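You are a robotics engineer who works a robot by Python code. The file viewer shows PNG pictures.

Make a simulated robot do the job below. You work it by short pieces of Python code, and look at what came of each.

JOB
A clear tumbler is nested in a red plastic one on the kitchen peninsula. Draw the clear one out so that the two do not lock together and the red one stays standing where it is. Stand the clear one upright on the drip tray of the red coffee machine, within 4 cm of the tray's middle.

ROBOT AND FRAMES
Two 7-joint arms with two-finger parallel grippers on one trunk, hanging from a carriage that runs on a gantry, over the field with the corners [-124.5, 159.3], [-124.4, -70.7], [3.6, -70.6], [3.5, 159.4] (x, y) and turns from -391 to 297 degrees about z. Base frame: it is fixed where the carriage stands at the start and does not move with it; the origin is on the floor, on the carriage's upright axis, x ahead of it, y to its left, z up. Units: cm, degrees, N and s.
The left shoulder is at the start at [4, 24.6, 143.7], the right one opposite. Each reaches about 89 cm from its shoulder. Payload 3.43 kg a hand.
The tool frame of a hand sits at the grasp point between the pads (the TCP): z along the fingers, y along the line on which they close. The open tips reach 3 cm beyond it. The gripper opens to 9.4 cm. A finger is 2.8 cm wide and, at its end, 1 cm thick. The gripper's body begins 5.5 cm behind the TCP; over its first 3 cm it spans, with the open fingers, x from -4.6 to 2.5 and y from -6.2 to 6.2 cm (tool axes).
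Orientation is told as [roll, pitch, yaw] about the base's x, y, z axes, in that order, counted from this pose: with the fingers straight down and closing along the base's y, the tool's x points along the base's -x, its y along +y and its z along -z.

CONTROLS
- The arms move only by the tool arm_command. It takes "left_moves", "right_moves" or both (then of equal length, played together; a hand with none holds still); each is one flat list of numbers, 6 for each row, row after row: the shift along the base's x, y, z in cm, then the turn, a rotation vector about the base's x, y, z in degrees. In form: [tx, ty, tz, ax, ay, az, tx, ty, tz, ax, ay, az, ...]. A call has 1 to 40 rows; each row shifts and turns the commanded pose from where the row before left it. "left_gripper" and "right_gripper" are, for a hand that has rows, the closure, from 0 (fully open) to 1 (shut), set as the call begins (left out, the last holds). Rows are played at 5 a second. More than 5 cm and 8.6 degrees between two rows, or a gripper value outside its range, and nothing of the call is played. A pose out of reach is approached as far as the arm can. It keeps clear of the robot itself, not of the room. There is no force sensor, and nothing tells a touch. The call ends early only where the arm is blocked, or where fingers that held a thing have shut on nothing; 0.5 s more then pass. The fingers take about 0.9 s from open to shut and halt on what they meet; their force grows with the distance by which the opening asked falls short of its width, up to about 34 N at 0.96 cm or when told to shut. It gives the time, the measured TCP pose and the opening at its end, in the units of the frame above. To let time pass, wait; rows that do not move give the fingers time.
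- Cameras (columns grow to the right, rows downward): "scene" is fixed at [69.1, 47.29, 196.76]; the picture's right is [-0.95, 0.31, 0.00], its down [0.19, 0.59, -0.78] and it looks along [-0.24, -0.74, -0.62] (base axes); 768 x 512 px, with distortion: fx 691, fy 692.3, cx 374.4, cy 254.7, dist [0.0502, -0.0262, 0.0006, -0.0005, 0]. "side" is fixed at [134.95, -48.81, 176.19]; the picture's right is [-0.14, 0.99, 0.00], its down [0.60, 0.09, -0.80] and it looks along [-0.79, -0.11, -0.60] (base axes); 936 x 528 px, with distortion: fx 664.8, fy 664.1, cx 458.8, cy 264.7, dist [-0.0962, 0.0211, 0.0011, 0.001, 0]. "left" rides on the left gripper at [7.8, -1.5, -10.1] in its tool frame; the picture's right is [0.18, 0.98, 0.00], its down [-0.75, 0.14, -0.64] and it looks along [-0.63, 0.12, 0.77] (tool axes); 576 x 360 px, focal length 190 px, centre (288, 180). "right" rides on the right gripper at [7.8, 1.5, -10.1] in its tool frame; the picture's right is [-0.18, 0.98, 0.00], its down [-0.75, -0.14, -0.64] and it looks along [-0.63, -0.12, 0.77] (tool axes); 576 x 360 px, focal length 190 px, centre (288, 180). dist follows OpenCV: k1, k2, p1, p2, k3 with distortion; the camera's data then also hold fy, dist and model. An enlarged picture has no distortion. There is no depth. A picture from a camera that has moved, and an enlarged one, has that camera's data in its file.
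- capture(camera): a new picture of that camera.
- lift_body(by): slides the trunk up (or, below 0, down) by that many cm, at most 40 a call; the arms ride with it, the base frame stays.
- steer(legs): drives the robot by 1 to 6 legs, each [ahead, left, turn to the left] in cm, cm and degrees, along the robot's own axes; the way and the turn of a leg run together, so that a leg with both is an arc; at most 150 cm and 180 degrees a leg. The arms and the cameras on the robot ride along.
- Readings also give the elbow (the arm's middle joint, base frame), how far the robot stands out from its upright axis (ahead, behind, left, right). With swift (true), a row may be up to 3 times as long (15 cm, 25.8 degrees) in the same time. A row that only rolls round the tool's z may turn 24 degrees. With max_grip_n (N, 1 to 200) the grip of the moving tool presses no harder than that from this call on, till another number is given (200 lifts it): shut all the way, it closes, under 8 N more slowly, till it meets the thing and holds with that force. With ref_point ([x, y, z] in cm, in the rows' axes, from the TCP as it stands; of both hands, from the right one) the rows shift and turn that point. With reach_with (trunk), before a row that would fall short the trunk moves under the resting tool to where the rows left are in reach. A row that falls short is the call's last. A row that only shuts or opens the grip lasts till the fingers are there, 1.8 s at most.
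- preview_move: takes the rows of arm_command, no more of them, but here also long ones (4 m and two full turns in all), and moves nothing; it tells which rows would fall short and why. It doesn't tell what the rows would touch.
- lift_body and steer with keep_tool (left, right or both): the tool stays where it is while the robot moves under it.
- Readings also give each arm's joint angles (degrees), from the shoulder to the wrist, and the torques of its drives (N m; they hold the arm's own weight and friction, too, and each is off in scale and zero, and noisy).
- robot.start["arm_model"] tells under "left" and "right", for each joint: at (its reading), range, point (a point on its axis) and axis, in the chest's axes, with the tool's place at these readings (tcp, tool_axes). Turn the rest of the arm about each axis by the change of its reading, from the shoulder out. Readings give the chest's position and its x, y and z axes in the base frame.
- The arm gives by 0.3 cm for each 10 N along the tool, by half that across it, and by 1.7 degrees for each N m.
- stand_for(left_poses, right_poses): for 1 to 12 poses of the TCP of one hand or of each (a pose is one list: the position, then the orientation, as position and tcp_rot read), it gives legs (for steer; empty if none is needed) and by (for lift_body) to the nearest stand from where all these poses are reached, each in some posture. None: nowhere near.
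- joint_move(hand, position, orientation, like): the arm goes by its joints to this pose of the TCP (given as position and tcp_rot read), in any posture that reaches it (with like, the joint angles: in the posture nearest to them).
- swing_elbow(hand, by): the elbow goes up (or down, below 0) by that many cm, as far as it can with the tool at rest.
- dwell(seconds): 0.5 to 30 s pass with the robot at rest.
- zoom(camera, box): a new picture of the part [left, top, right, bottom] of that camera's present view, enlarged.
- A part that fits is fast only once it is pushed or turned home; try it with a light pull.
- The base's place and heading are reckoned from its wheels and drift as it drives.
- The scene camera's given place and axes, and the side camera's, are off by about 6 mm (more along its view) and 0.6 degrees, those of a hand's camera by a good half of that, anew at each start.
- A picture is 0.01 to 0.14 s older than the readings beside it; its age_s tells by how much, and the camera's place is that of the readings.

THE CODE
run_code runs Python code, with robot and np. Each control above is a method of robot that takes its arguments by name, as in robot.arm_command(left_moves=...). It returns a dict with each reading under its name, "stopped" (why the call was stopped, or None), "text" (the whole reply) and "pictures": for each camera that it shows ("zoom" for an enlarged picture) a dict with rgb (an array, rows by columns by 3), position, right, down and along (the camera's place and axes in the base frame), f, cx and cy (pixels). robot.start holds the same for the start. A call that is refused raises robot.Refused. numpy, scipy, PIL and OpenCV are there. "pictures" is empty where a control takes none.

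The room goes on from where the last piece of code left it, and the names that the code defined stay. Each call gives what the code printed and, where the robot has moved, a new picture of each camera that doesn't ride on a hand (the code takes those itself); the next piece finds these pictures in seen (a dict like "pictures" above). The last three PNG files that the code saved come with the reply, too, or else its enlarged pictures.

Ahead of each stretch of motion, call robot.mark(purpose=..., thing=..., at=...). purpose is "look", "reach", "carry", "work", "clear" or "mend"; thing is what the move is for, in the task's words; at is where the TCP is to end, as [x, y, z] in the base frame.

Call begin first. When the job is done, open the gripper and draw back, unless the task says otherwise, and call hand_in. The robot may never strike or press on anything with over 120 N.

Request:
begin()

```text
The code runs in /workdir/runs/start0.
time: 0.0
left_position: [31.56, -6.21, 121.37]
left_tcp_rot: [0.0, 0.0, 0.0]
left_width: 9.39
left_joint angles: [126.2, -4.2, -112.6, 115.6, -51.9, 22.4, -149.9]
left_joint torques: [14.39, 2.09, 4.62, -6.45, 0.05, 0.22, 0.05]
left_elbow: [31.66, 19.28, 162.47]
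right_position: [34.7, -42.27, 119.29]
right_tcp_rot: [0.0, 0.0, 0.0]
right_width: 9.42
right_joint angles: [-19.5, 109.7, 12.0, 126.1, -72.1, 10.0, 133.1]
right_joint torques: [9.52, 12.47, 8.67, -2.22, 0.16, 0.04, -0.02]
right_elbow: [10.99, -56.31, 154.05]
trunk travel left (down, up): [-59.0, 19.1]
robot x, y, heading: [0.16, -0.1, 0.1]
stands out: [40.1, 9.4, 30.8, 64.5]
chest position: [0.03, 0.05, 143.65]
chest axes: [[1.0, 0.0, 0.0], [0.0, 1.0, 0.0], [0.0, 0.0, 1.0]]
at 0 s; pictures: scene, side
```

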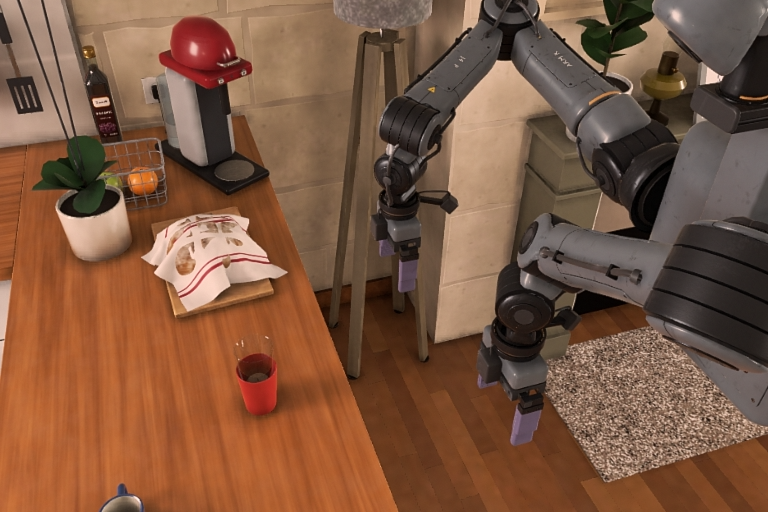

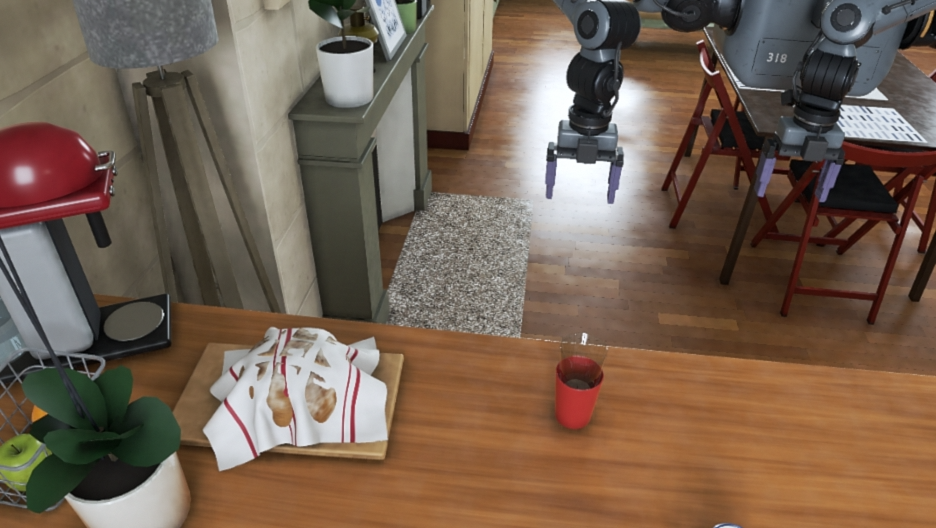

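```python
from PIL import Image
print(robot.start.keys())
print(robot.start["arm_model"])
Z={}
def zoom(cam,box,name):
    r=robot.zoom(camera=cam,box=box)
    p=r["pictures"]["zoom"]; Z[name]=p
    Image.fromarray(p["rgb"]).save(name+".png")
    print(name,p["rgb"].shape,{k:v for k,v in p.items() if k!='rgb'})
    return p
zoom("scene",[210,325,305,420],"sc_cup")
zoom("side",[525,325,635,435],"si_cup")
```

```text
dict_keys(['stopped', 'text', 'time', 'left_position', 'left_tcp_rot', 'left_width', 'left_joint angles', 'left_joint torques', 'left_elbow', 'right_position', 'right_tcp_rot', 'right_width', 'right_joint angles', 'right_joint torques', 'right_elbow', 'trunk travel left (down, up)', 'robot x, y, heading', 'stands out', 'chest position', 'chest axes', 'pictures', 'arm_model'])
{'left': {'at': [126.24, -4.18, -112.62, 115.58, -51.94, 22.39, -149.93], 'range': [[-66.0, 170.0], [-23.0, 147.0], [-147.0, 147.0], [2.0, 144.0], [-84.0, 84.0], [-115.0, 115.0], [-172.0, 172.0]], 'point': [[4.0, 17.32, 0.0], [4.0, 24.62, 0.0], [12.18, 23.88, 6.0], [31.79, 19.27, 18.88], [28.89, -4.79, 3.93], [31.46, -6.28, -3.29], [31.46, -6.28, -8.79]], 'axis': [[0.0, -1.0, 0.0], [-0.5912, 0.0, 0.8065], [-0.8044, 0.0728, -0.5896], [0.5683, 0.3837, -0.7279], [-0.8003, 0.4632, -0.3807], [0.5009, 0.8655, 0.0002], [0.0001, -0.0003, 1.0]], 'slides': [False, False, False, False, False, False, False], 'tcp': [31.46, -6.27, -22.29], 'tool_axes': [[-1.0, -0.0002, 0.0001], [-0.0002, 1.0, 0.0003], [-0.0001, 0.0003, -1.0]]}, 'right': {'at': [-19.48, 109.74, 12.0, 126.07, -72.14, 10.01, 133.09], 'range': [[-66.0, 170.0], [-23.0, 147.0], [-147.0, 147.0], [2.0, 144.0], [-84.0, 84.0], [-115.0, 115.0], [-172.0, 172.0]], 'point': [[4.0, -17.32, 0.0], [4.0, -24.62, 0.0], [5.15, -34.18, 3.24], [10.9, -56.29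, 10.35], [33.72, -41.24, 2.34], [34.65, -42.24, -5.35], [34.65, -42.24, -10.85]], 'axis': [[0.0, -1.0, 0.0], [-0.9427, 0.0, 0.3335], [0.1127, -0.9412, 0.3184], [0.111, 0.3304, 0.9373], [0.6725, -0.7194, 0.1739], [0.7305, 0.6829, 0.0], [0.0, -0.0001, -1.0]], 'slides': [False, False, False, False, False, False, False], 'tcp': [34.65, -42.24, -24.35], 'tool_axes': [[-1.0, 0.0003, 0.0], [0.0003, 1.0, -0.0001], [0.0, -0.0001, -1.0]]}}
sc_cup (512, 768, 3) {'position': array([ 69.1 ,  47.29, 196.76]), 'right': array([-0.9509,  0.3095,  0.    ]), 'down': array([ 0.1928,  0.5924, -0.7822]), 'along': array([-0.2421, -0.7438, -0.623 ]), 'f': 3744.2, 'cx': 1015.0, 'cy': -378.8, 'age_s': 0.039}
si_cup (526, 936, 3) {'position': array([134.95, -48.81, 176.19]), 'right': array([-0.1423,  0.9898,  0.    ]), 'down': array([ 0.5964,  0.0857, -0.7981]), 'along': array([-0.7899, -0.1136, -0.6026]), 'f': 3120.0, 'cx': -105.8, 'cy': -283.5, 'age_s': 0.022}
at 0 s; pictures: sc_cup.png, si_cup.png
```

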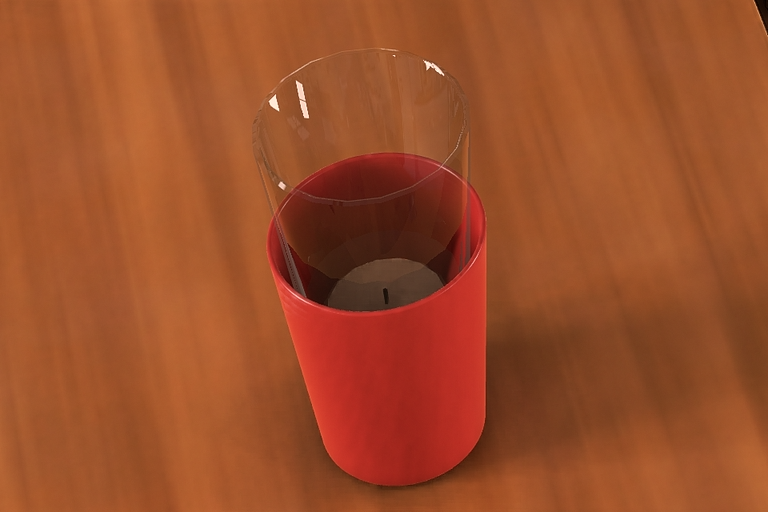

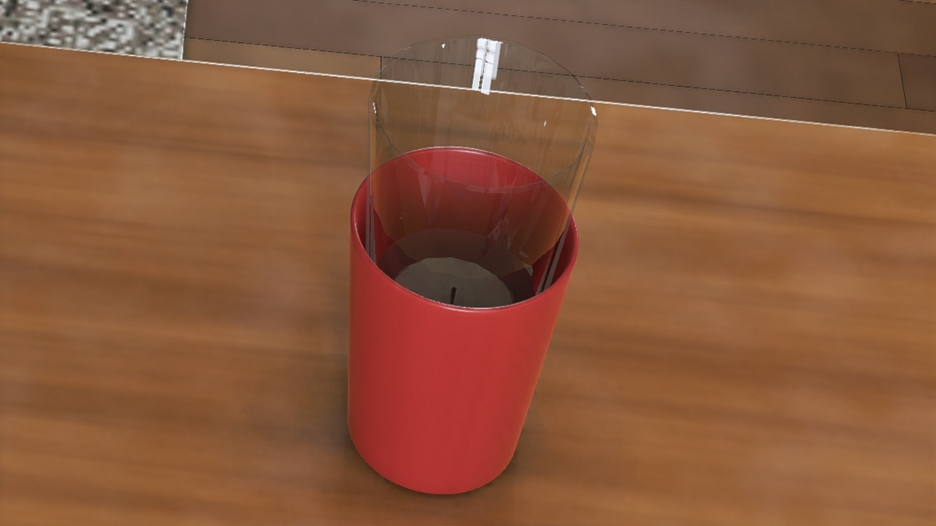

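```python
zoom("scene",[120,5,310,205],"sc_mach")
zoom("side",[0,110,250,380],"si_mach")
zoom("scene",[190,135,290,205],"sc_tray")
```

```text
sc_mach (512, 768, 3) {'position': array([ 69.1 ,  47.29, 196.76]), 'right': array([-0.9509,  0.3095,  0.    ]), 'down': array([ 0.1928,  0.5924, -0.7822]), 'along': array([-0.2421, -0.7438, -0.623 ]), 'f': 1782.6, 'cx': 792.4, 'cy': 639.3, 'age_s': 0.039}
si_mach (526, 936, 3) {'position': array([134.95, -48.81, 176.19]), 'right': array([-0.1423,  0.9898,  0.    ]), 'down': array([ 0.5964,  0.0857, -0.7981]), 'along': array([-0.7899, -0.1136, -0.6026]), 'f': 1227.9, 'cx': 946.9, 'cy': 302.3, 'age_s': 0.022}
sc_tray (512, 768, 3) {'position': array([ 69.1 ,  47.29, 196.76]), 'right': array([-0.9509,  0.3095,  0.    ]), 'down': array([ 0.1928,  0.5924, -0.7822]), 'along': array([-0.2421, -0.7438, -0.623 ]), 'f': 5068.3, 'cx': 1366.2, 'cy': 874.6, 'age_s': 0.039}
at 0 s; pictures: sc_mach.png, si_mach.png, sc_tray.png
```

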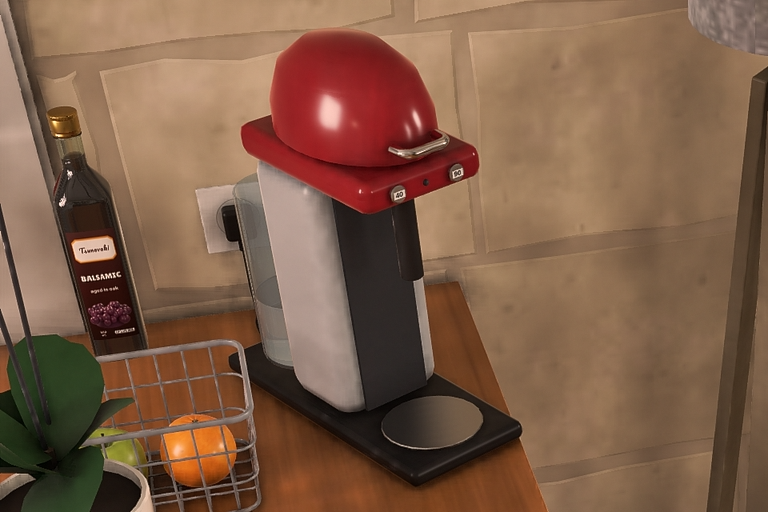

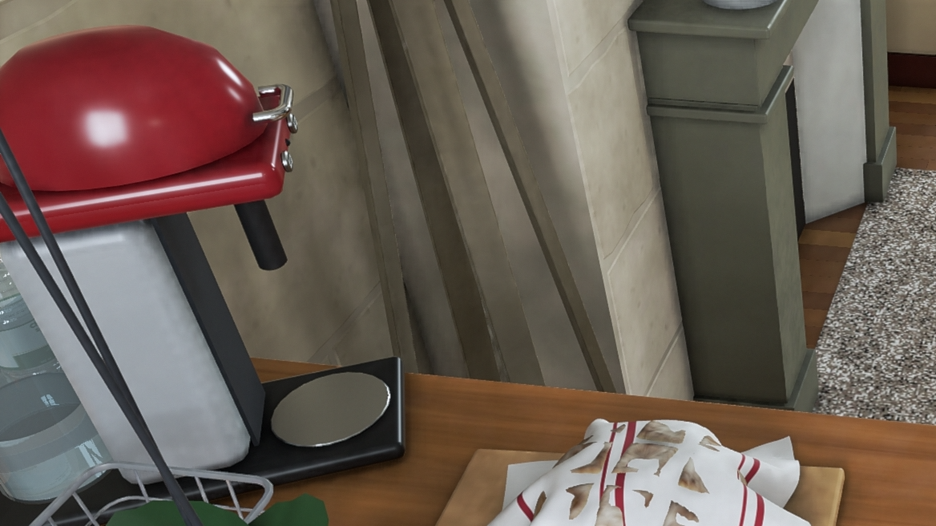

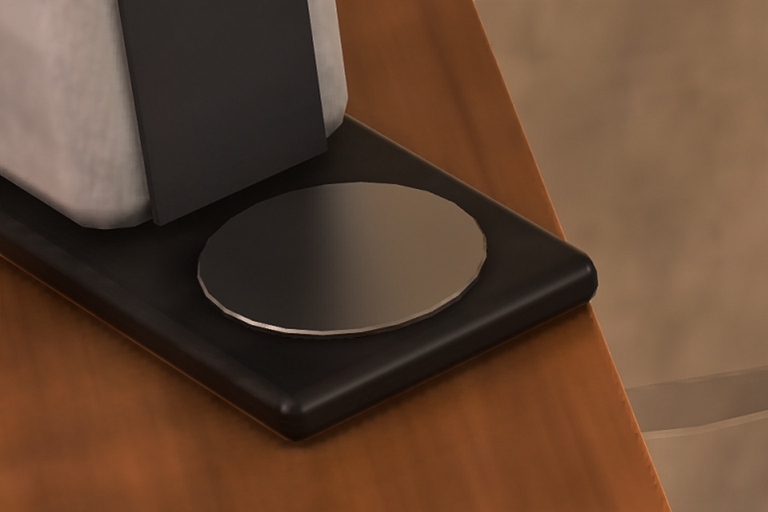

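```python
def ray(p,u,v):
    d=np.array(p['along'])+np.array(p['right'])*(u-p['cx'])/p['f']+np.array(p['down'])*(v-p['cy'])/p['f']
    return np.array(p['position'],float), d/np.linalg.norm(d)
def proj(p,X):
    X=np.asarray(X,float)-np.array(p['position'])
    z=X@np.array(p['along'])
    return np.stack([p['cx']+p['f']*(X@np.array(p['right']))/z, p['cy']+p['f']*(X@np.array(p['down']))/z],-1)
def tri(*obs):
    A=np.zeros((3,3));b=np.zeros(3);rs=[]
    for n,u,v in obs:
        o,d=ray(Z[n],u,v);M=np.eye(3)-np.outer(d,d);A+=M;b+=M@o;rs.append((o,M))
    X=np.linalg.solve(A,b)
    return X.round(2),[round(float(np.linalg.norm(M@(X-o))),2) for o,M in rs]
def onz(n,u,v,z):
    o,d=ray(Z[n],u,v);return (o+d*(z-o[2])/d[2]).round(2)
print('clear rim',tri(('sc_cup',361,125),('si_cup',484,115)))
print('red rim',tri(('sc_cup',377,232),('si_cup',464,228)))
print('wick top',tri(('sc_cup',385,289),('si_cup',454,287)))
print('tray',tri(('sc_tray',342,257),('si_mach',331,409)))
print('spout bot',tri(('sc_mach',412,276),('si_mach',273,263)))
print('base corner',tri(('sc_tray',290,405),('si_mach',402,443)))
print('base corner2',tri(('sc_tray',590,265),('si_mach',398,360)))
print('button',tri(('sc_mach',398,194),('si_mach',289,161)))
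print('button2',tri(('sc_mach',457,173),('si_mach',294,123)))
print('head corner',tri(('sc_mach',365,211),('si_mach',279,194)))
zoom("scene",[340,190,460,300],"sc_r")
zoom("side",[530,120,640,215],"si_r")
```

```text
clear rim (array([ 62.96, -40.59, 107.68]), [0.03, 0.03])
red rim (array([ 62.95, -40.62, 102.56]), [0.07, 0.07])
wick top (array([ 62.96, -40.62,  99.77]), [0.11, 0.11])
tray (array([  55.03, -121.05,   95.64]), [0.0, 0.0])
spout bot (array([  54.89, -121.05,  112.94]), [0.04, 0.04])
base corner (array([  58.38, -111.95,   95.4 ]), [0.06, 0.06])
base corner2 (array([  46.02, -119.12,   94.69]), [0.02, 0.02])
button (array([  55.6 , -115.13,  124.41]), [0.03, 0.03])
button2 (array([  49.42, -118.44,  124.31]), [0.0, 0.0])
head corner (array([  58.95, -114.33,  123.43]), [0.1, 0.1])
sc_r (512, 768, 3) {'position': array([ 69.1 ,  47.29, 196.76]), 'right': array([-0.9509,  0.3095,  0.    ]), 'down': array([ 0.1928,  0.5924, -0.7822]), 'along': array([-0.2421, -0.7438, -0.623 ]), 'f': 3222.9, 'cx': 264.5, 'cy': 301.1, 'age_s': 0.039}
si_r (526, 936, 3) {'position': array([134.95, -48.81, 176.19]), 'right': array([-0.1423,  0.9898,  0.    ]), 'down': array([ 0.5964,  0.0857, -0.7981]), 'along': array([-0.7899, -0.1136, -0.6026]), 'f': 3612.6, 'cx': -223.6, 'cy': 796.5, 'age_s': 0.022}
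at 0 s; pictures: sc_r.png, si_r.png
```

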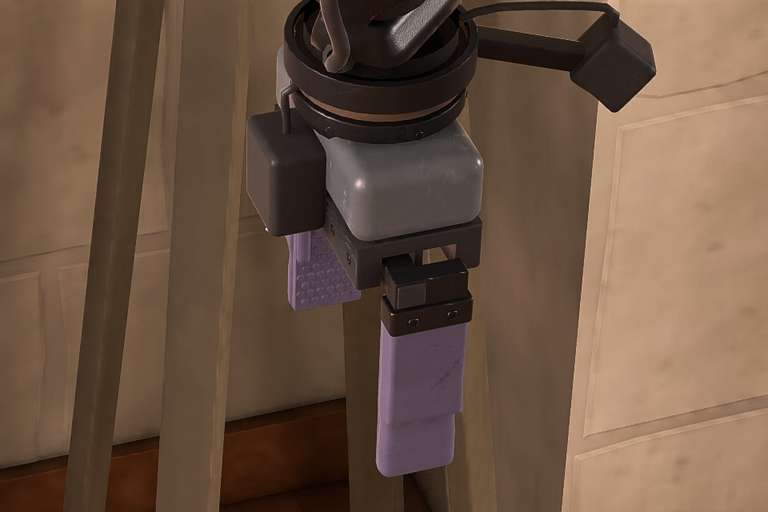

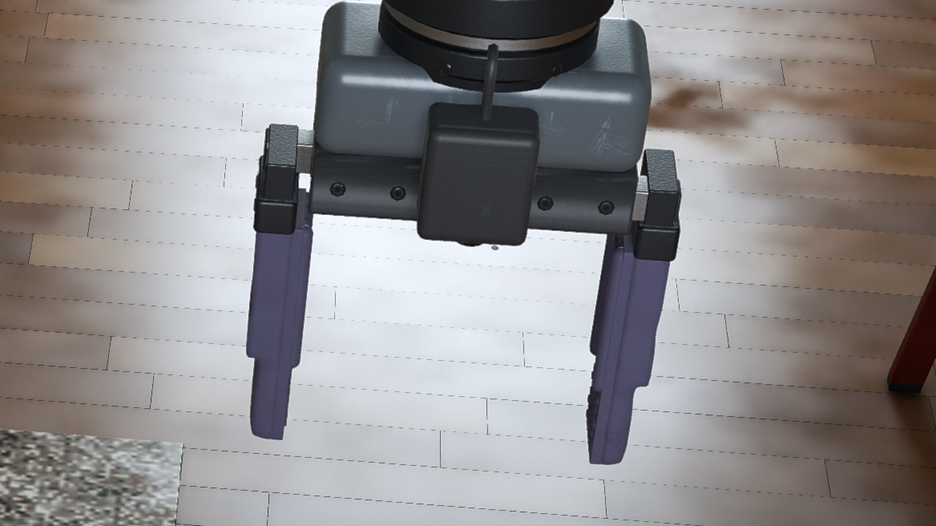

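```python
zoom("scene",[450,345,580,455],"sc_l")
zoom("side",[740,115,860,215],"si_l")
```

```text
sc_l (512, 768, 3) {'position': array([ 69.1 ,  47.29, 196.76]), 'right': array([-0.9509,  0.3095,  0.    ]), 'down': array([ 0.1928,  0.5924, -0.7822]), 'along': array([-0.2421, -0.7438, -0.623 ]), 'f': 3237.4, 'cx': -271.9, 'cy': -420.2, 'age_s': 0.039}
si_l (526, 936, 3) {'position': array([134.95, -48.81, 176.19]), 'right': array([-0.1423,  0.9898,  0.    ]), 'down': array([ 0.5964,  0.0857, -0.7981]), 'along': array([-0.7899, -0.1136, -0.6026]), 'f': 3314.8, 'cx': -1284.1, 'cy': 778.6, 'age_s': 0.022}
at 0 s; pictures: sc_l.png, si_l.png
```

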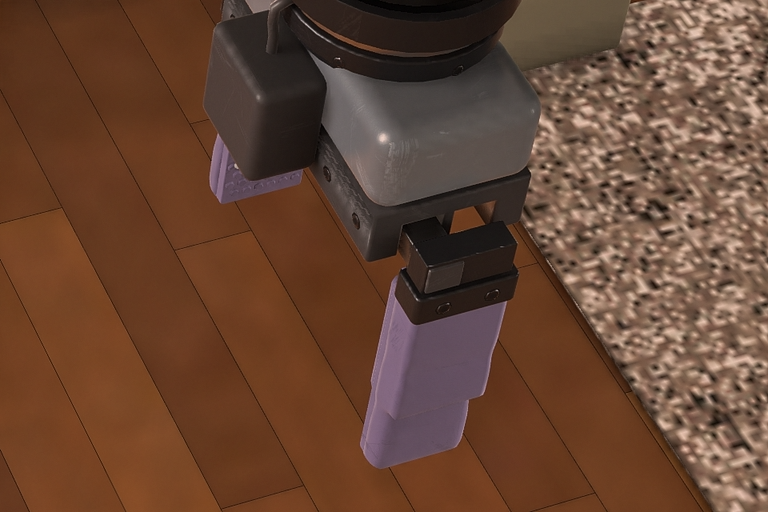

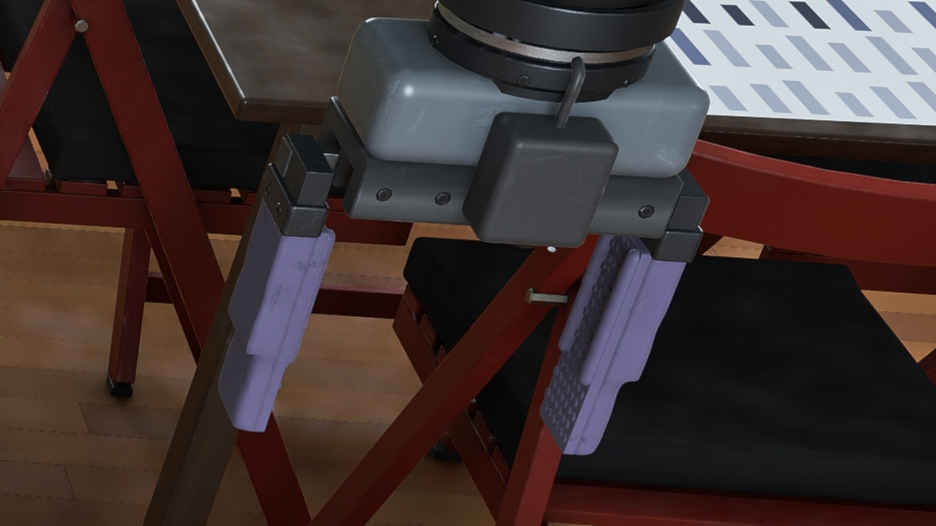

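```python
def cap(cam,name,scale=2):
    r=robot.capture(camera=cam)
    p=r["pictures"][cam]; Z[name]=p
    im=Image.fromarray(p["rgb"]); im=im.resize((im.width*scale,im.height*scale),Image.LANCZOS); im.save(name+".png")
    print(name,p["rgb"].shape,{k:v for k,v in p.items() if k!='rgb'})
    return p
cap("left","l0");cap("right","r0")
```

```text
l0 (360, 576, 3) {'position': array([ 23.76,  -7.7 , 131.57]), 'right': array([-1.842e-01,  9.829e-01,  5.000e-04]), 'down': array([0.7538, 0.141 , 0.6417]), 'along': array([ 0.6307,  0.1186, -0.7669]), 'f': 189.5, 'cx': 288.0, 'cy': 180.0, 'age_s': 0.037}
r0 (360, 576, 3) {'position': array([ 26.85, -40.73, 129.4 ]), 'right': array([1.831e-01, 9.831e-01, 1.000e-04]), 'down': array([ 0.7542, -0.1405,  0.6413]), 'along': array([ 0.6305, -0.1173, -0.7673]), 'f': 189.5, 'cx': 288.0, 'cy': 180.0, 'age_s': 0.02}
at 0 s; pictures: l0.png, r0.png
```

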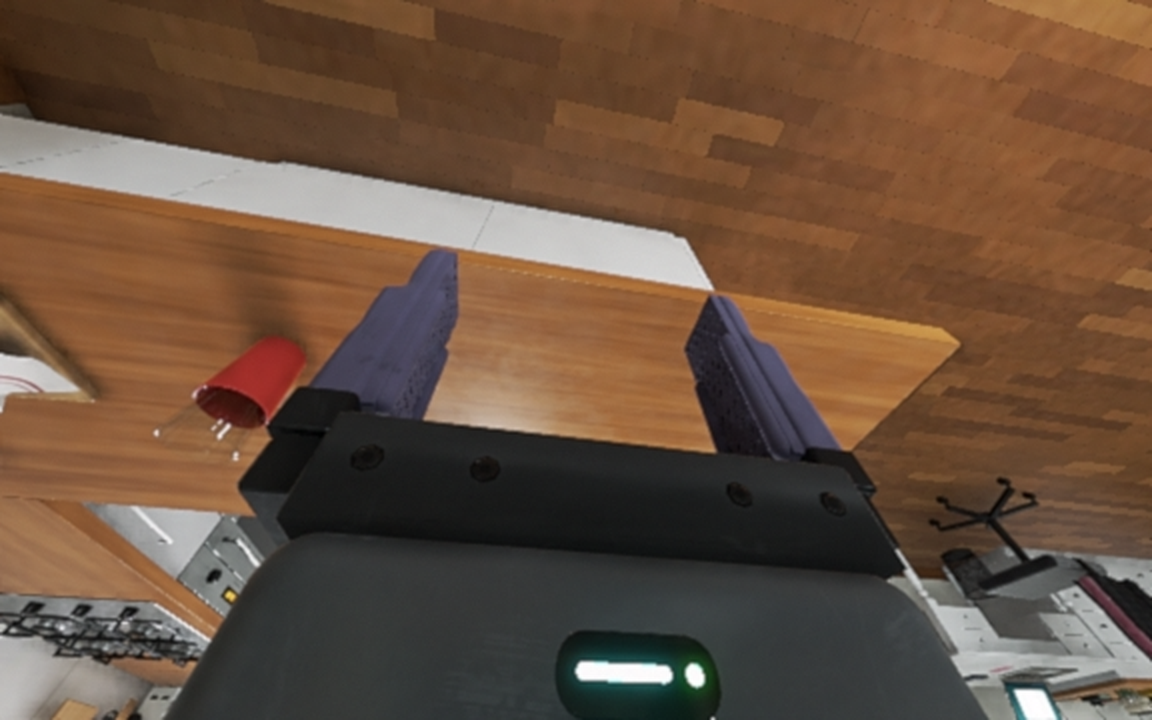

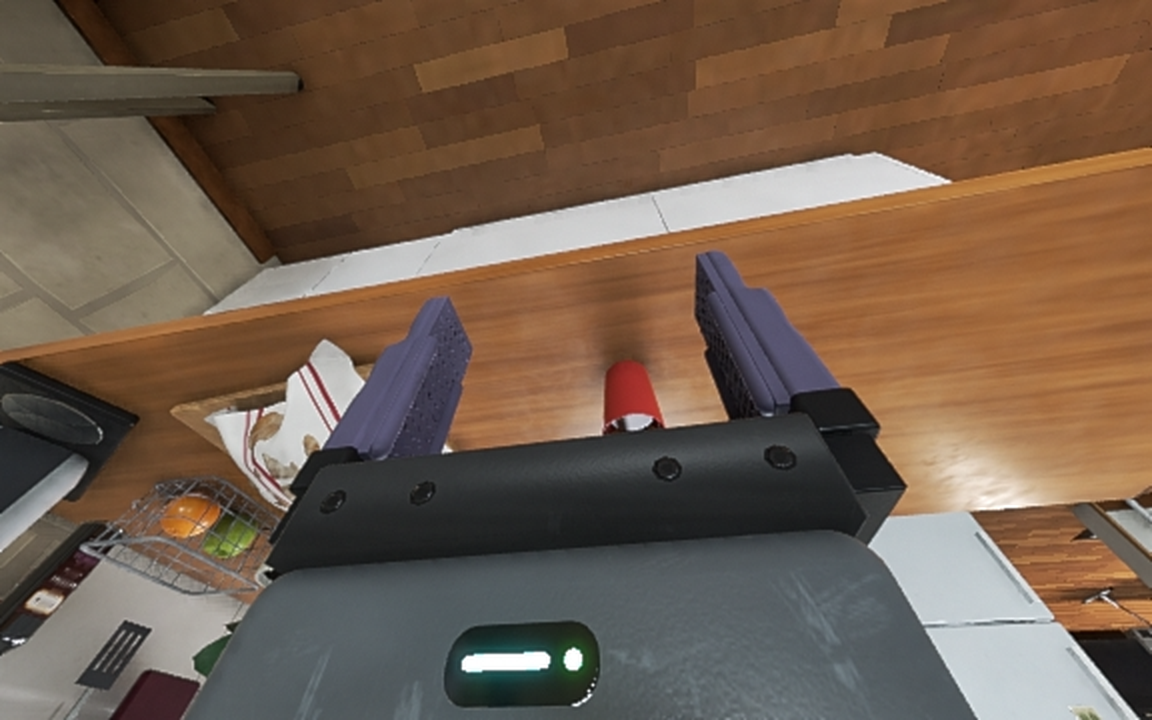

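```python
import cv2
def draw(name,polys,out,scale=1):
    im=Z[name]['rgb'].copy()
    if scale!=1: im=cv2.resize(im,None,fx=scale,fy=scale,interpolation=cv2.INTER_CUBIC)
    for P in polys:
        uv=(proj(Z[name],np.array(P))+0.0)*scale
        cv2.polylines(im,[np.round(uv*16).astype(np.int32)],False,(0,255,0),1,cv2.LINE_AA,4)
    Image.fromarray(im).save(out+'.png'); return im
def tips(tcp,w):
    out=[]
    for s in (-1,1):
        out.append([np.array(tcp)+[x,s*y,-3] for x,y in [(-1.4,w/2),(1.4,w/2),(1.4,w/2+1),(-1.4,w/2+1),(-1.4,w/2)]])
    return out
S=robot.start
a=draw('sc_r',tips(S['right_position'],9.4),'o1');b=draw('si_r',tips(S['right_position'],9.4),'o1')
c=draw('sc_l',tips(S['left_position'],9.4),'o1');d=draw('si_l',tips(S['left_position'],9.4),'o1')
Image.fromarray(np.vstack([np.hstack([a[:512],b[:512]]),np.hstack([c[:512],d[:512]])])).save('o1.png')
```

```text
at 0 s; pictures: o1.png
```

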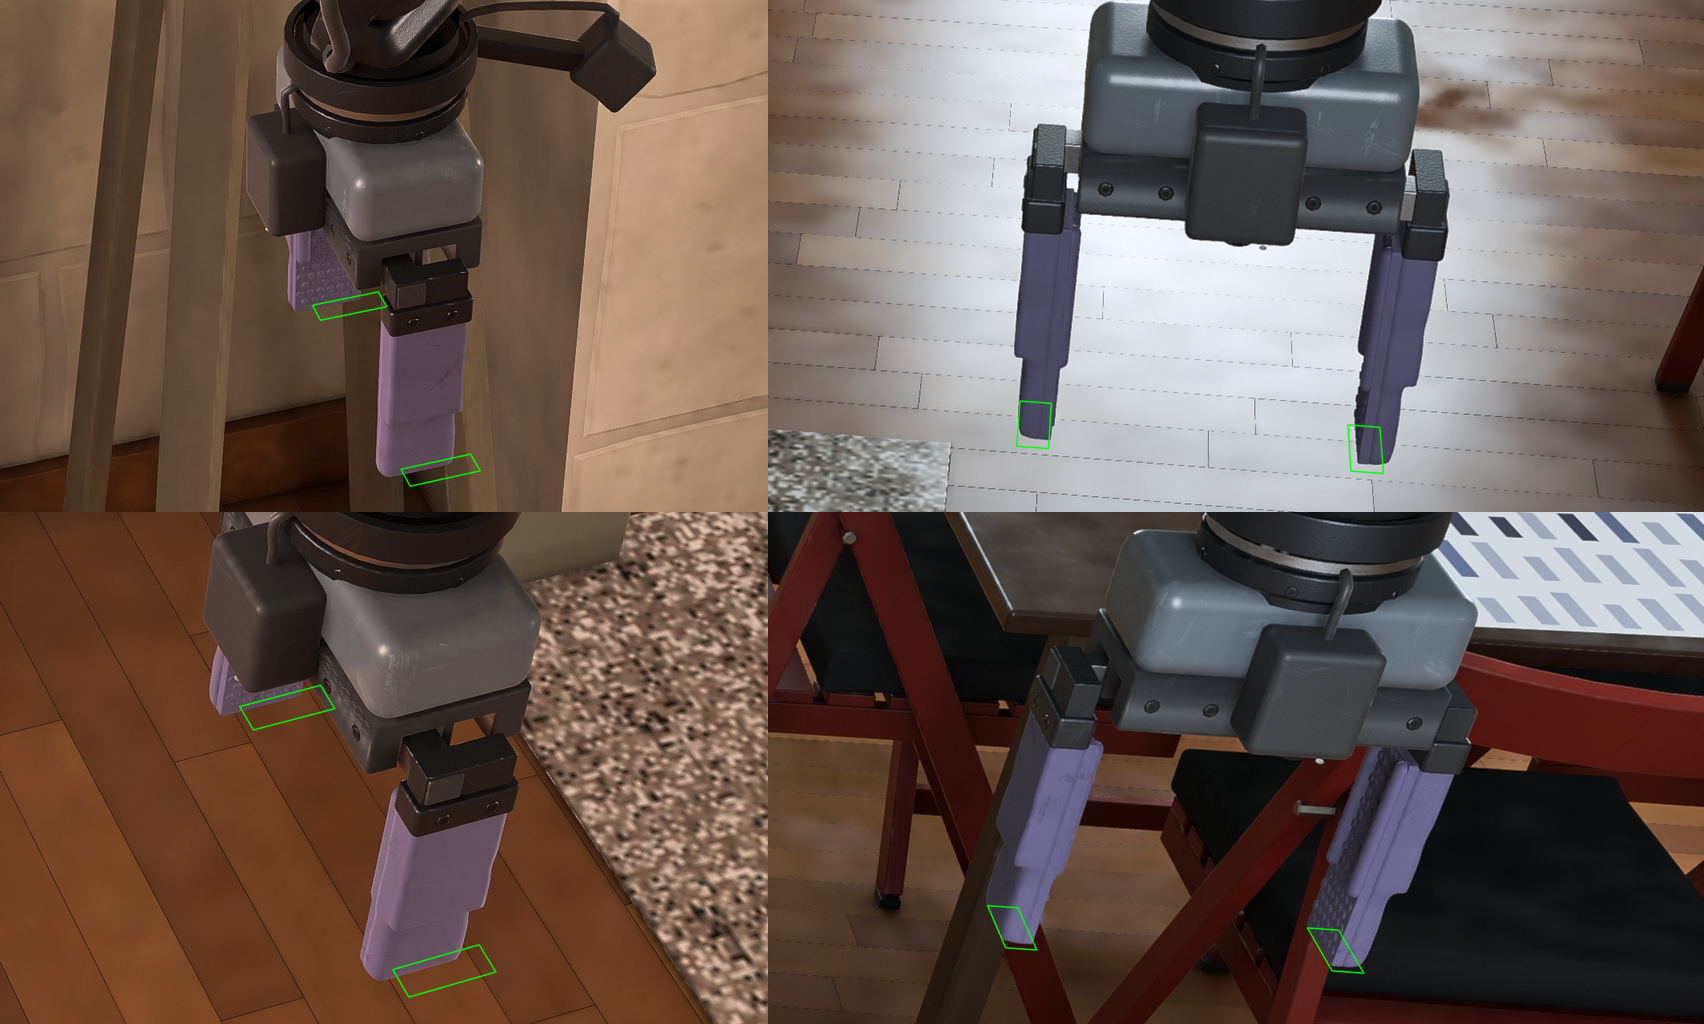

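```python
zoom("left",[65,155,175,240],"l_cup")
zoom("right",[280,170,350,225],"r_cup")
zoom("right",[0,160,110,280],"r_mach")
```

```text
l_cup (360, 576, 3) {'position': array([ 23.76,  -7.7 , 131.57]), 'right': array([-1.842e-01,  9.829e-01,  5.000e-04]), 'down': array([0.7538, 0.141 , 0.6417]), 'along': array([ 0.6307,  0.1186, -0.7669]), 'f': 802.5, 'cx': 999.5, 'cy': 105.9, 'age_s': 0.037}
r_cup (360, 576, 3) {'position': array([ 26.85, -40.73, 129.4 ]), 'right': array([1.831e-01, 9.831e-01, 1.000e-04]), 'down': array([ 0.7542, -0.1405,  0.6413]), 'along': array([ 0.6305, -0.1173, -0.7673]), 'f': 1240.2, 'cx': 111.3, 'cy': 65.5, 'age_s': 0.02}
r_mach (360, 576, 3) {'position': array([ 26.85, -40.73, 129.4 ]), 'right': array([1.831e-01, 9.831e-01, 1.000e-04]), 'down': array([ 0.7542, -0.1405,  0.6413]), 'along': array([ 0.6305, -0.1173, -0.7673]), 'f': 568.4, 'cx': 864.0, 'cy': 60.0, 'age_s': 0.02}
at 0 s; pictures: l_cup.png, r_cup.png, r_mach.png
```

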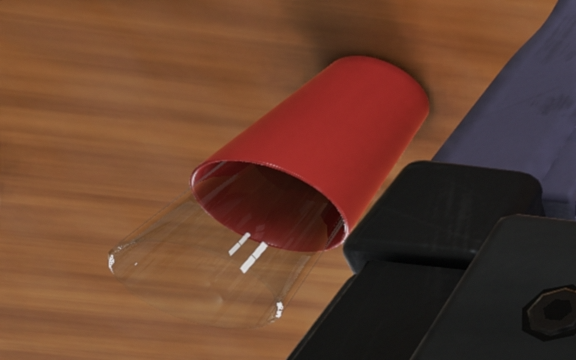

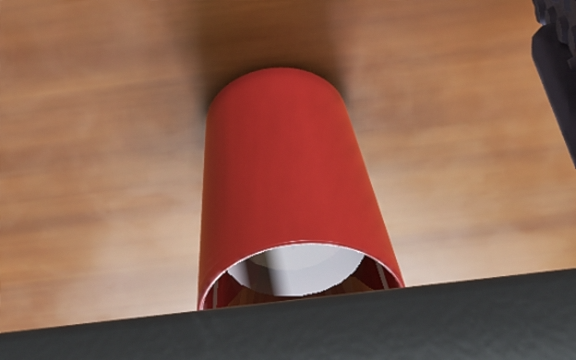

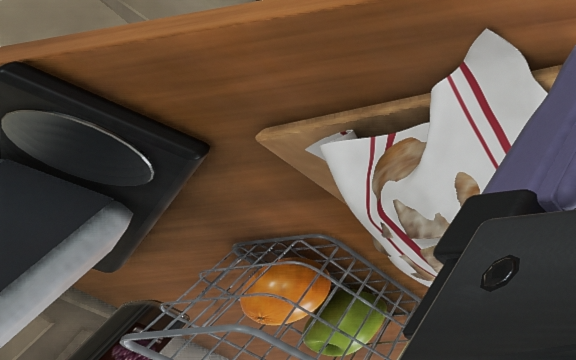

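```python
from scipy.spatial.transform import Rotation as Rot
from scipy.optimize import least_squares
def redmask(n):
    im=Z[n]['rgb'].astype(float);im=cv2.GaussianBlur(im,(0,0),0.8)
    R,G,B=im[...,0],im[...,1],im[...,2]
    m=((G-B)/(R-B+1e-3)<0.2)&(R>1.6*G)&(R>40)
    m=m.astype(np.uint8)
    k,lab,st,_=cv2.connectedComponentsWithStats(m)
    i=1+np.argmax(st[1:,4]); m=(lab==i).astype(np.uint8)
    c=max(cv2.findContours(m,cv2.RETR_EXTERNAL,cv2.CHAIN_APPROX_NONE)[0],key=len)[:,0,:]
    return c.astype(float)
C={n:redmask(n) for n in ['sc_cup','si_cup','l_cup','r_cup']}
C['r_cup']=C['r_cup'][C['r_cup'][:,1]<235]
C['l_cup']=C['l_cup'][(C['l_cup'][:,1]<155)|(C['l_cup'][:,0]>360)]
ims=[]
for n in C:
    im=Z[n]['rgb'].copy()
    for u,v in C[n][::4].astype(int): im[v,u]=(0,255,0)
    ims.append(im)
W=np.zeros((526+360,768+936,3),np.uint8);W[:512,:768]=ims[0];W[:526,768:]=ims[1];W[526:,:576]=ims[2];W[526:,576:1152]=ims[3]
Image.fromarray(W).save('o1.png')
def crop(n,box,s,out,gain=1):
    im=Image.fromarray(Z[n]['rgb']).crop(box);im=im.resize((im.width*s,im.height*s),Image.BICUBIC);im.save(out+'.png')
crop('sc_cup',(230,30,510,330),3,'o2');crop('si_cup',(330,20,630,330),3,'o3')
```

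```text
at 0 s; pictures: o1.png, o2.png, o3.png
```

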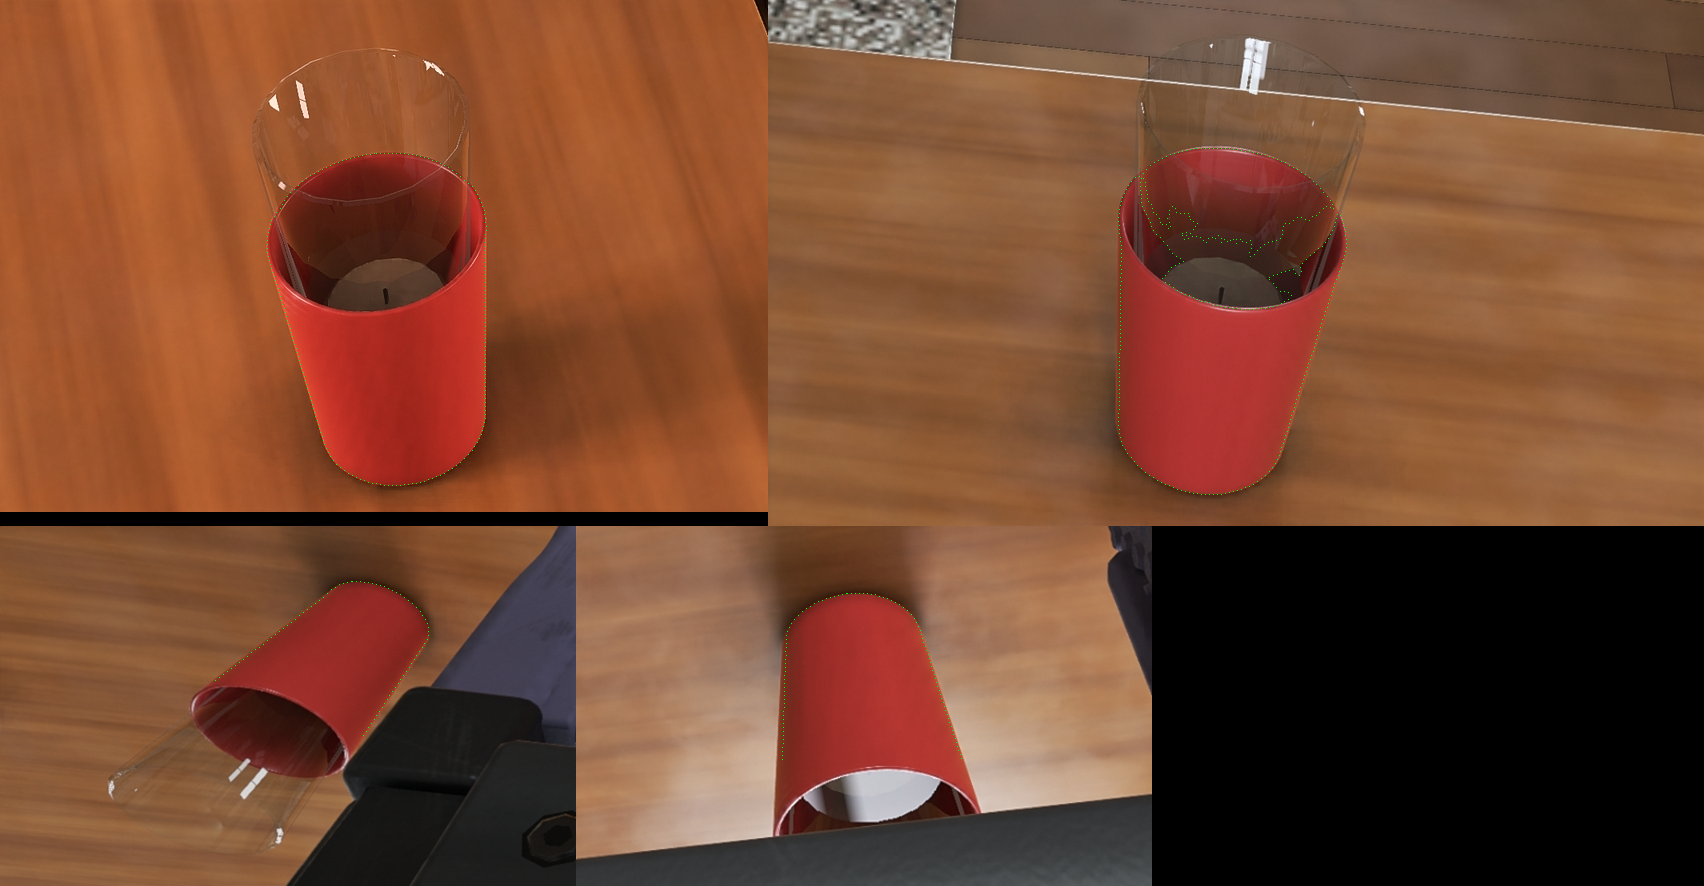

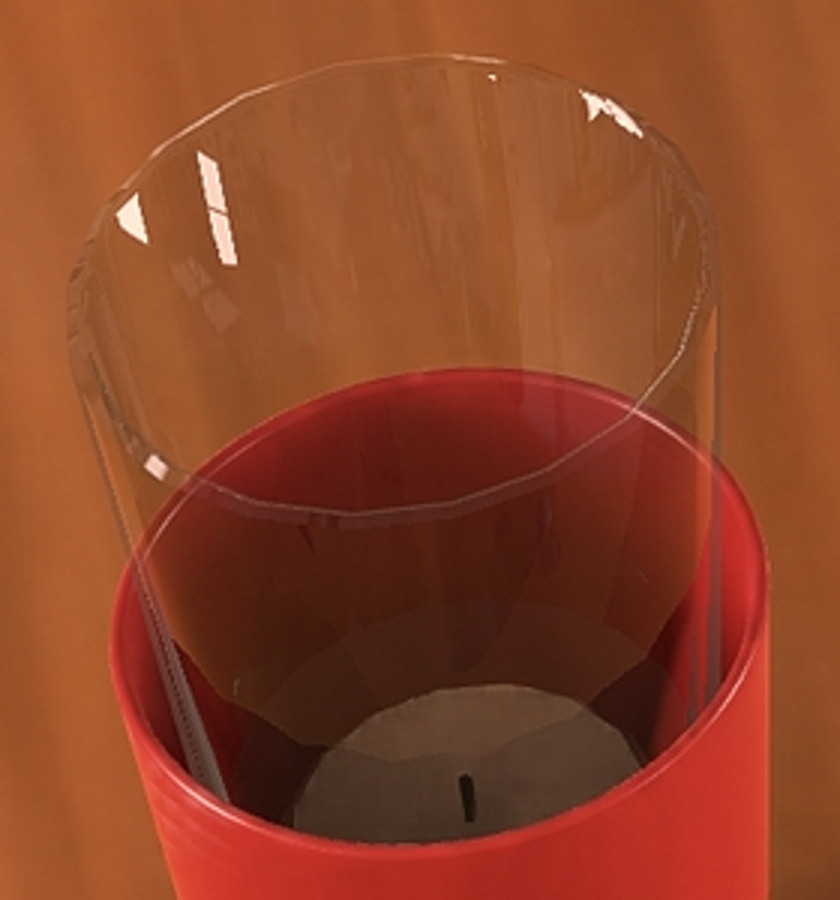

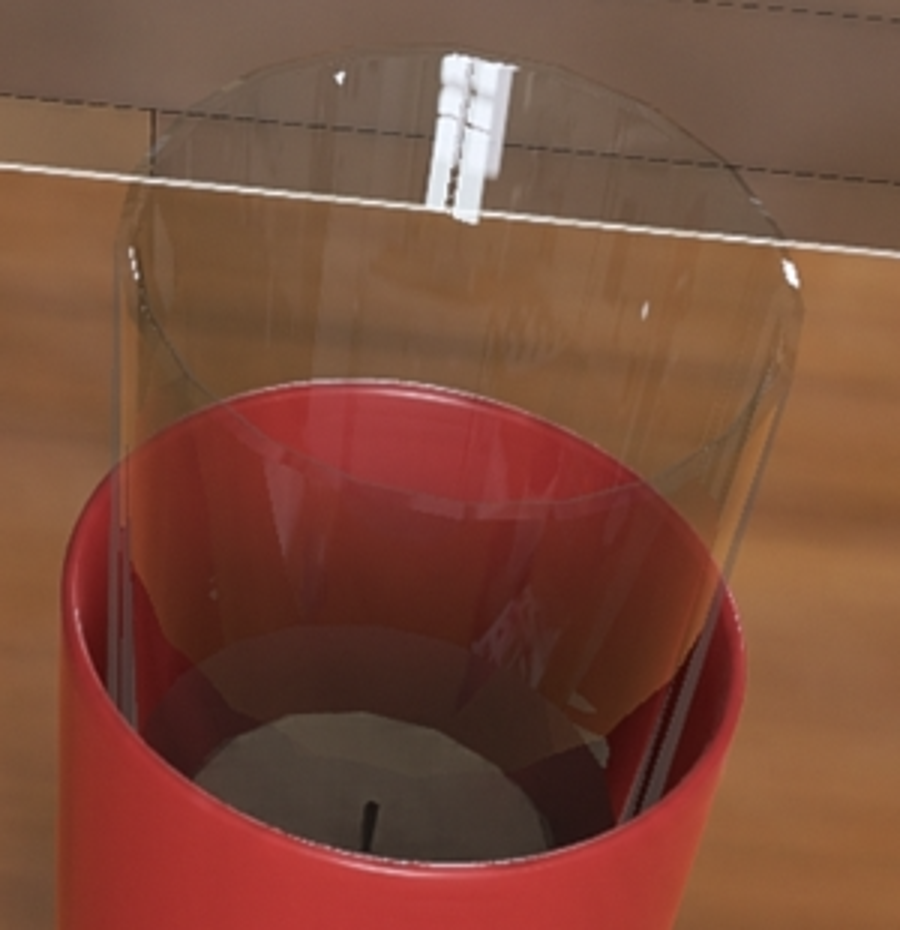

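```python
C['si_cup']=C['si_cup'][C['si_cup'][:,1]>315]
C['si_cup']=np.vstack([C['si_cup'][::25],np.array([(64,590),(110,470),(220,400),(360,377),(500,398),(640,480),(725,580),(746,665)])/3+[330,20]])
for n in ['sc_cup','l_cup','r_cup']: C[n]=C[n][::25]
for n in C: C[n]=C[n]+0.5
RIM={'sc_cup':np.array([(68,300),(100,215),(150,152),(245,92),(340,63),(460,54),(560,72),(680,155),(720,260),(350,527),(470,517),(240,508)])/3+[230,30],
     'si_cup':np.array([(115,240),(160,135),(250,72),(400,44),(540,58),(650,105),(745,180),(803,300),(500,520),(420,510),(300,470)])/3+[330,20]}
TR={'sc_tray':np.array([(197,268),(207,240),(240,212),(300,189),(360,182),(420,189),(470,215),(487,247),(470,285),(420,316),(330,334),(270,331),(220,307)],float),
    'si_mach':np.array([(272,424),(283,398),(310,381),(350,372),(380,379),(390,397),(380,418),(350,437),(310,446),(283,441)],float),
    'r_mach':np.array([(1,120),(20,110),(60,113),(110,133),(145,158),(154,176),(130,186),(80,177),(30,153)],float)}
CAM={'sc':0,'si':1,'l':2,'r':3}
def corr(n,x):
    i=CAM[n.split('_')[0]];p=dict(Z[n]);w=x[6*i:6*i+3];t=x[6*i+3:6*i+6]
    A=np.array([p['right'],p['down'],p['along']]).T
    p['position']=np.array(p['position'])+A@t
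    A=A@Rot.from_rotvec(w,degrees=True).as_matrix()
    p['right'],p['down'],p['along']=A.T
    return p
th=np.linspace(0,2*np.pi,181)
def circ(x,y,z,r): return np.stack([x+r*np.cos(th),y+r*np.sin(th),z+0*th],1)
from scipy.spatial import ConvexHull
def hd(uv,pts):
    e=ConvexHull(uv).equations
    return (pts@e[:,:2].T+e[:,2]).max(1)
# finger tips: measured offsets (actual - predicted) in px at the TCP tips
TIP={'sc_r':(S['right_position'],(-25,-8)),'si_r':(S['right_position'],(5,-7)),'sc_l':(S['left_position'],(-32,-14)),'si_l':(S['left_position'],(-1,-4))}
PTS=[[('sc_tray',293,441),('si_mach',403,457),('r_mach',210,148)],[('sc_mach',398.5,194),('si_mach',289,161)],[('sc_cup',385.3,288.3),('si_cup',454,287.3)]]
def res(x):
    cx,cy,z0,r0,z1,r1,z2,r2,tx,ty,tz,tr=x[24:36];r=[]
    for n in C:
        p=corr(n,x);r+=list(hd(proj(p,np.vstack([circ(cx,cy,z0,r0),circ(cx,cy,z1,r1)])),C[n])/1.5)
    for n in RIM: r+=list(hd(proj(corr(n,x),circ(cx,cy,z2,r2)),RIM[n])/1.5)
    for n in TR: r+=list(hd(proj(corr(n,x),circ(tx,ty,tz,tr)),TR[n])/2)
    for n,(P,o) in TIP.items():
        P=np.array(P)-[0,0,3];r+=list((proj(corr(n,x),P)-proj(Z[n],P)-o)/3.5)
    for k,ob in enumerate(PTS):
        for n,u,v in ob: r+=list((proj(corr(n,x),x[36+3*k:39+3*k])-[u,v])/3)
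    for i in range(4):
        s=1 if i<2 else .55
        r+=list(x[6*i:6*i+3]/(.4*s))+list(x[6*i+3:6*i+6]/(np.array([.35,.35,.6])*s))
    return np.array(r)
x0=np.r_[np.zeros(24),63,-40.6,93,2.8,102.6,3.7,107.7,3.6,55,-121,95.6,5.5,58,-112,93,55.6,-115,124,63,-40.6,99.8]
f=least_squares(res,x0);X=f.x
sd=np.sqrt(np.diag(np.linalg.inv(f.jac.T@f.jac)))
print(f.cost,len(f.fun));print(X[:24].reshape(4,6).round(2));print(X[24:].round(2));print(sd[24:].round(2))
```

```text
23.515111267675557 193
[[-0.16  0.42 -0.22 -0.01  0.02 -0.53]
 [-0.05 -0.04 -0.17  0.03  0.21 -0.17]
 [ 0.12  0.02  0.16  0.   -0.16 -0.02]
 [-0.12 -0.13 -0.08 -0.08  0.05 -0.56]]
[  62.2   -40.48   91.6     2.81  101.59    3.64  106.79    3.56   53.74
 -122.5    93.78    5.5    57.27 -113.62   91.71   54.49 -116.44  123.1
   62.19  -40.51   98.7 ]
[0.11 0.1  0.12 0.02 0.11 0.02 0.1  0.02 0.22 0.37 0.27 0.03 0.23 0.43
 0.33 0.37 0.52 0.35 0.15 0.13 0.17]
at 0 s; pictures: none, as the robot has not moved
```

```python
zoom("scene",[300,0,720,280],"sc_lamp")
zoom("side",[40,0,480,250],"si_lamp")
zoom("scene",[130,190,310,325],"sc_board")
```

```text
sc_lamp (512, 768, 3) {'position': array([ 69.1 ,  47.29, 196.76]), 'right': array([-0.9509,  0.3095,  0.    ]), 'down': array([ 0.1928,  0.5924, -0.7822]), 'along': array([-0.2421, -0.7438, -0.623 ]), 'f': 1273.0, 'cx': 137.2, 'cy': 465.3, 'age_s': 0.039}
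si_lamp (526, 936, 3) {'position': array([134.95, -48.81, 176.19]), 'right': array([-0.1423,  0.9898,  0.    ]), 'down': array([ 0.5964,  0.0857, -0.7981]), 'along': array([-0.7899, -0.1136, -0.6026]), 'f': 1314.7, 'cx': 884.9, 'cy': 554.8, 'age_s': 0.022}
sc_board (512, 768, 3) {'position': array([ 69.1 ,  47.29, 196.76]), 'right': array([-0.9509,  0.3095,  0.    ]), 'down': array([ 0.1928,  0.5924, -0.7822]), 'along': array([-0.2421, -0.7438, -0.623 ]), 'f': 2628.0, 'cx': 968.1, 'cy': 245.5, 'age_s': 0.039}
at 0 s; pictures: sc_lamp.png, si_lamp.png, sc_board.png
```

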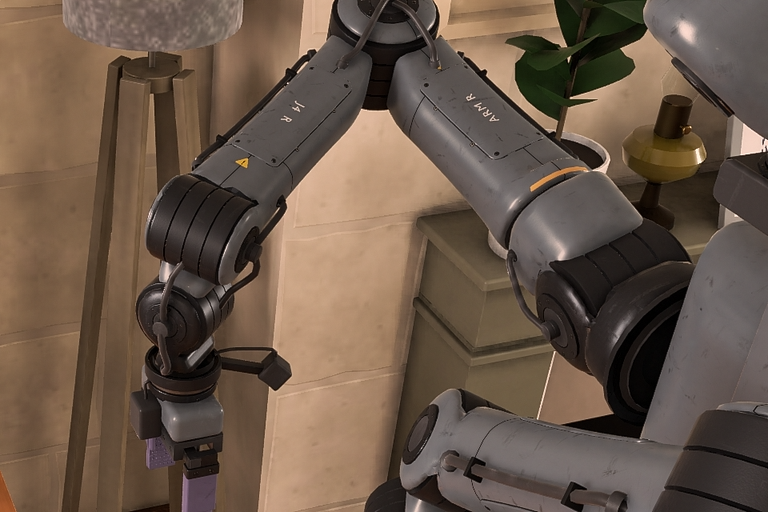

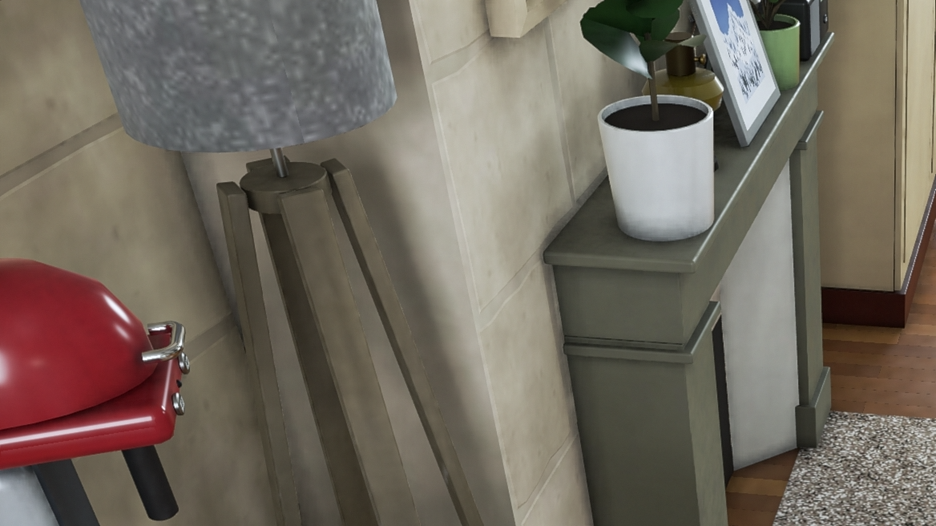

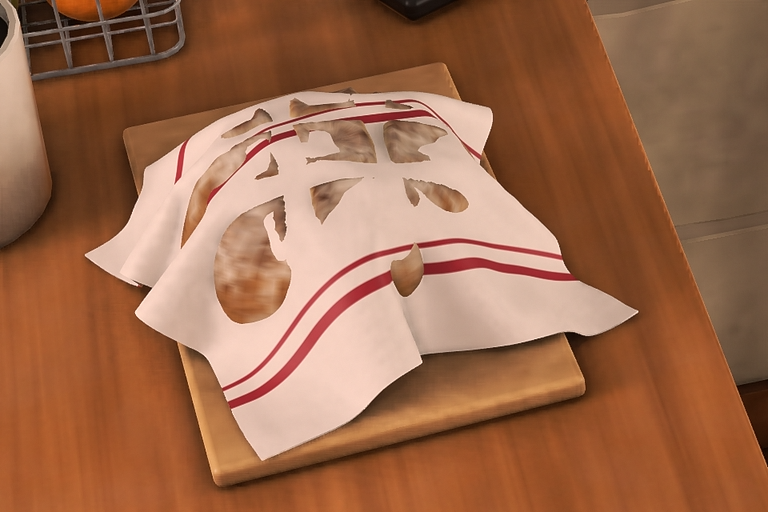

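```python
zoom("side",[150,310,430,480],"si_board")
```

```text
si_board (526, 936, 3) {'position': array([134.95, -48.81, 176.19]), 'right': array([-0.1423,  0.9898,  0.    ]), 'down': array([ 0.5964,  0.0857, -0.7981]), 'along': array([-0.7899, -0.1136, -0.6026]), 'f': 1977.7, 'cx': 984.9, 'cy': -135.1, 'age_s': 0.022}
at 0 s; pictures: si_board.png
```

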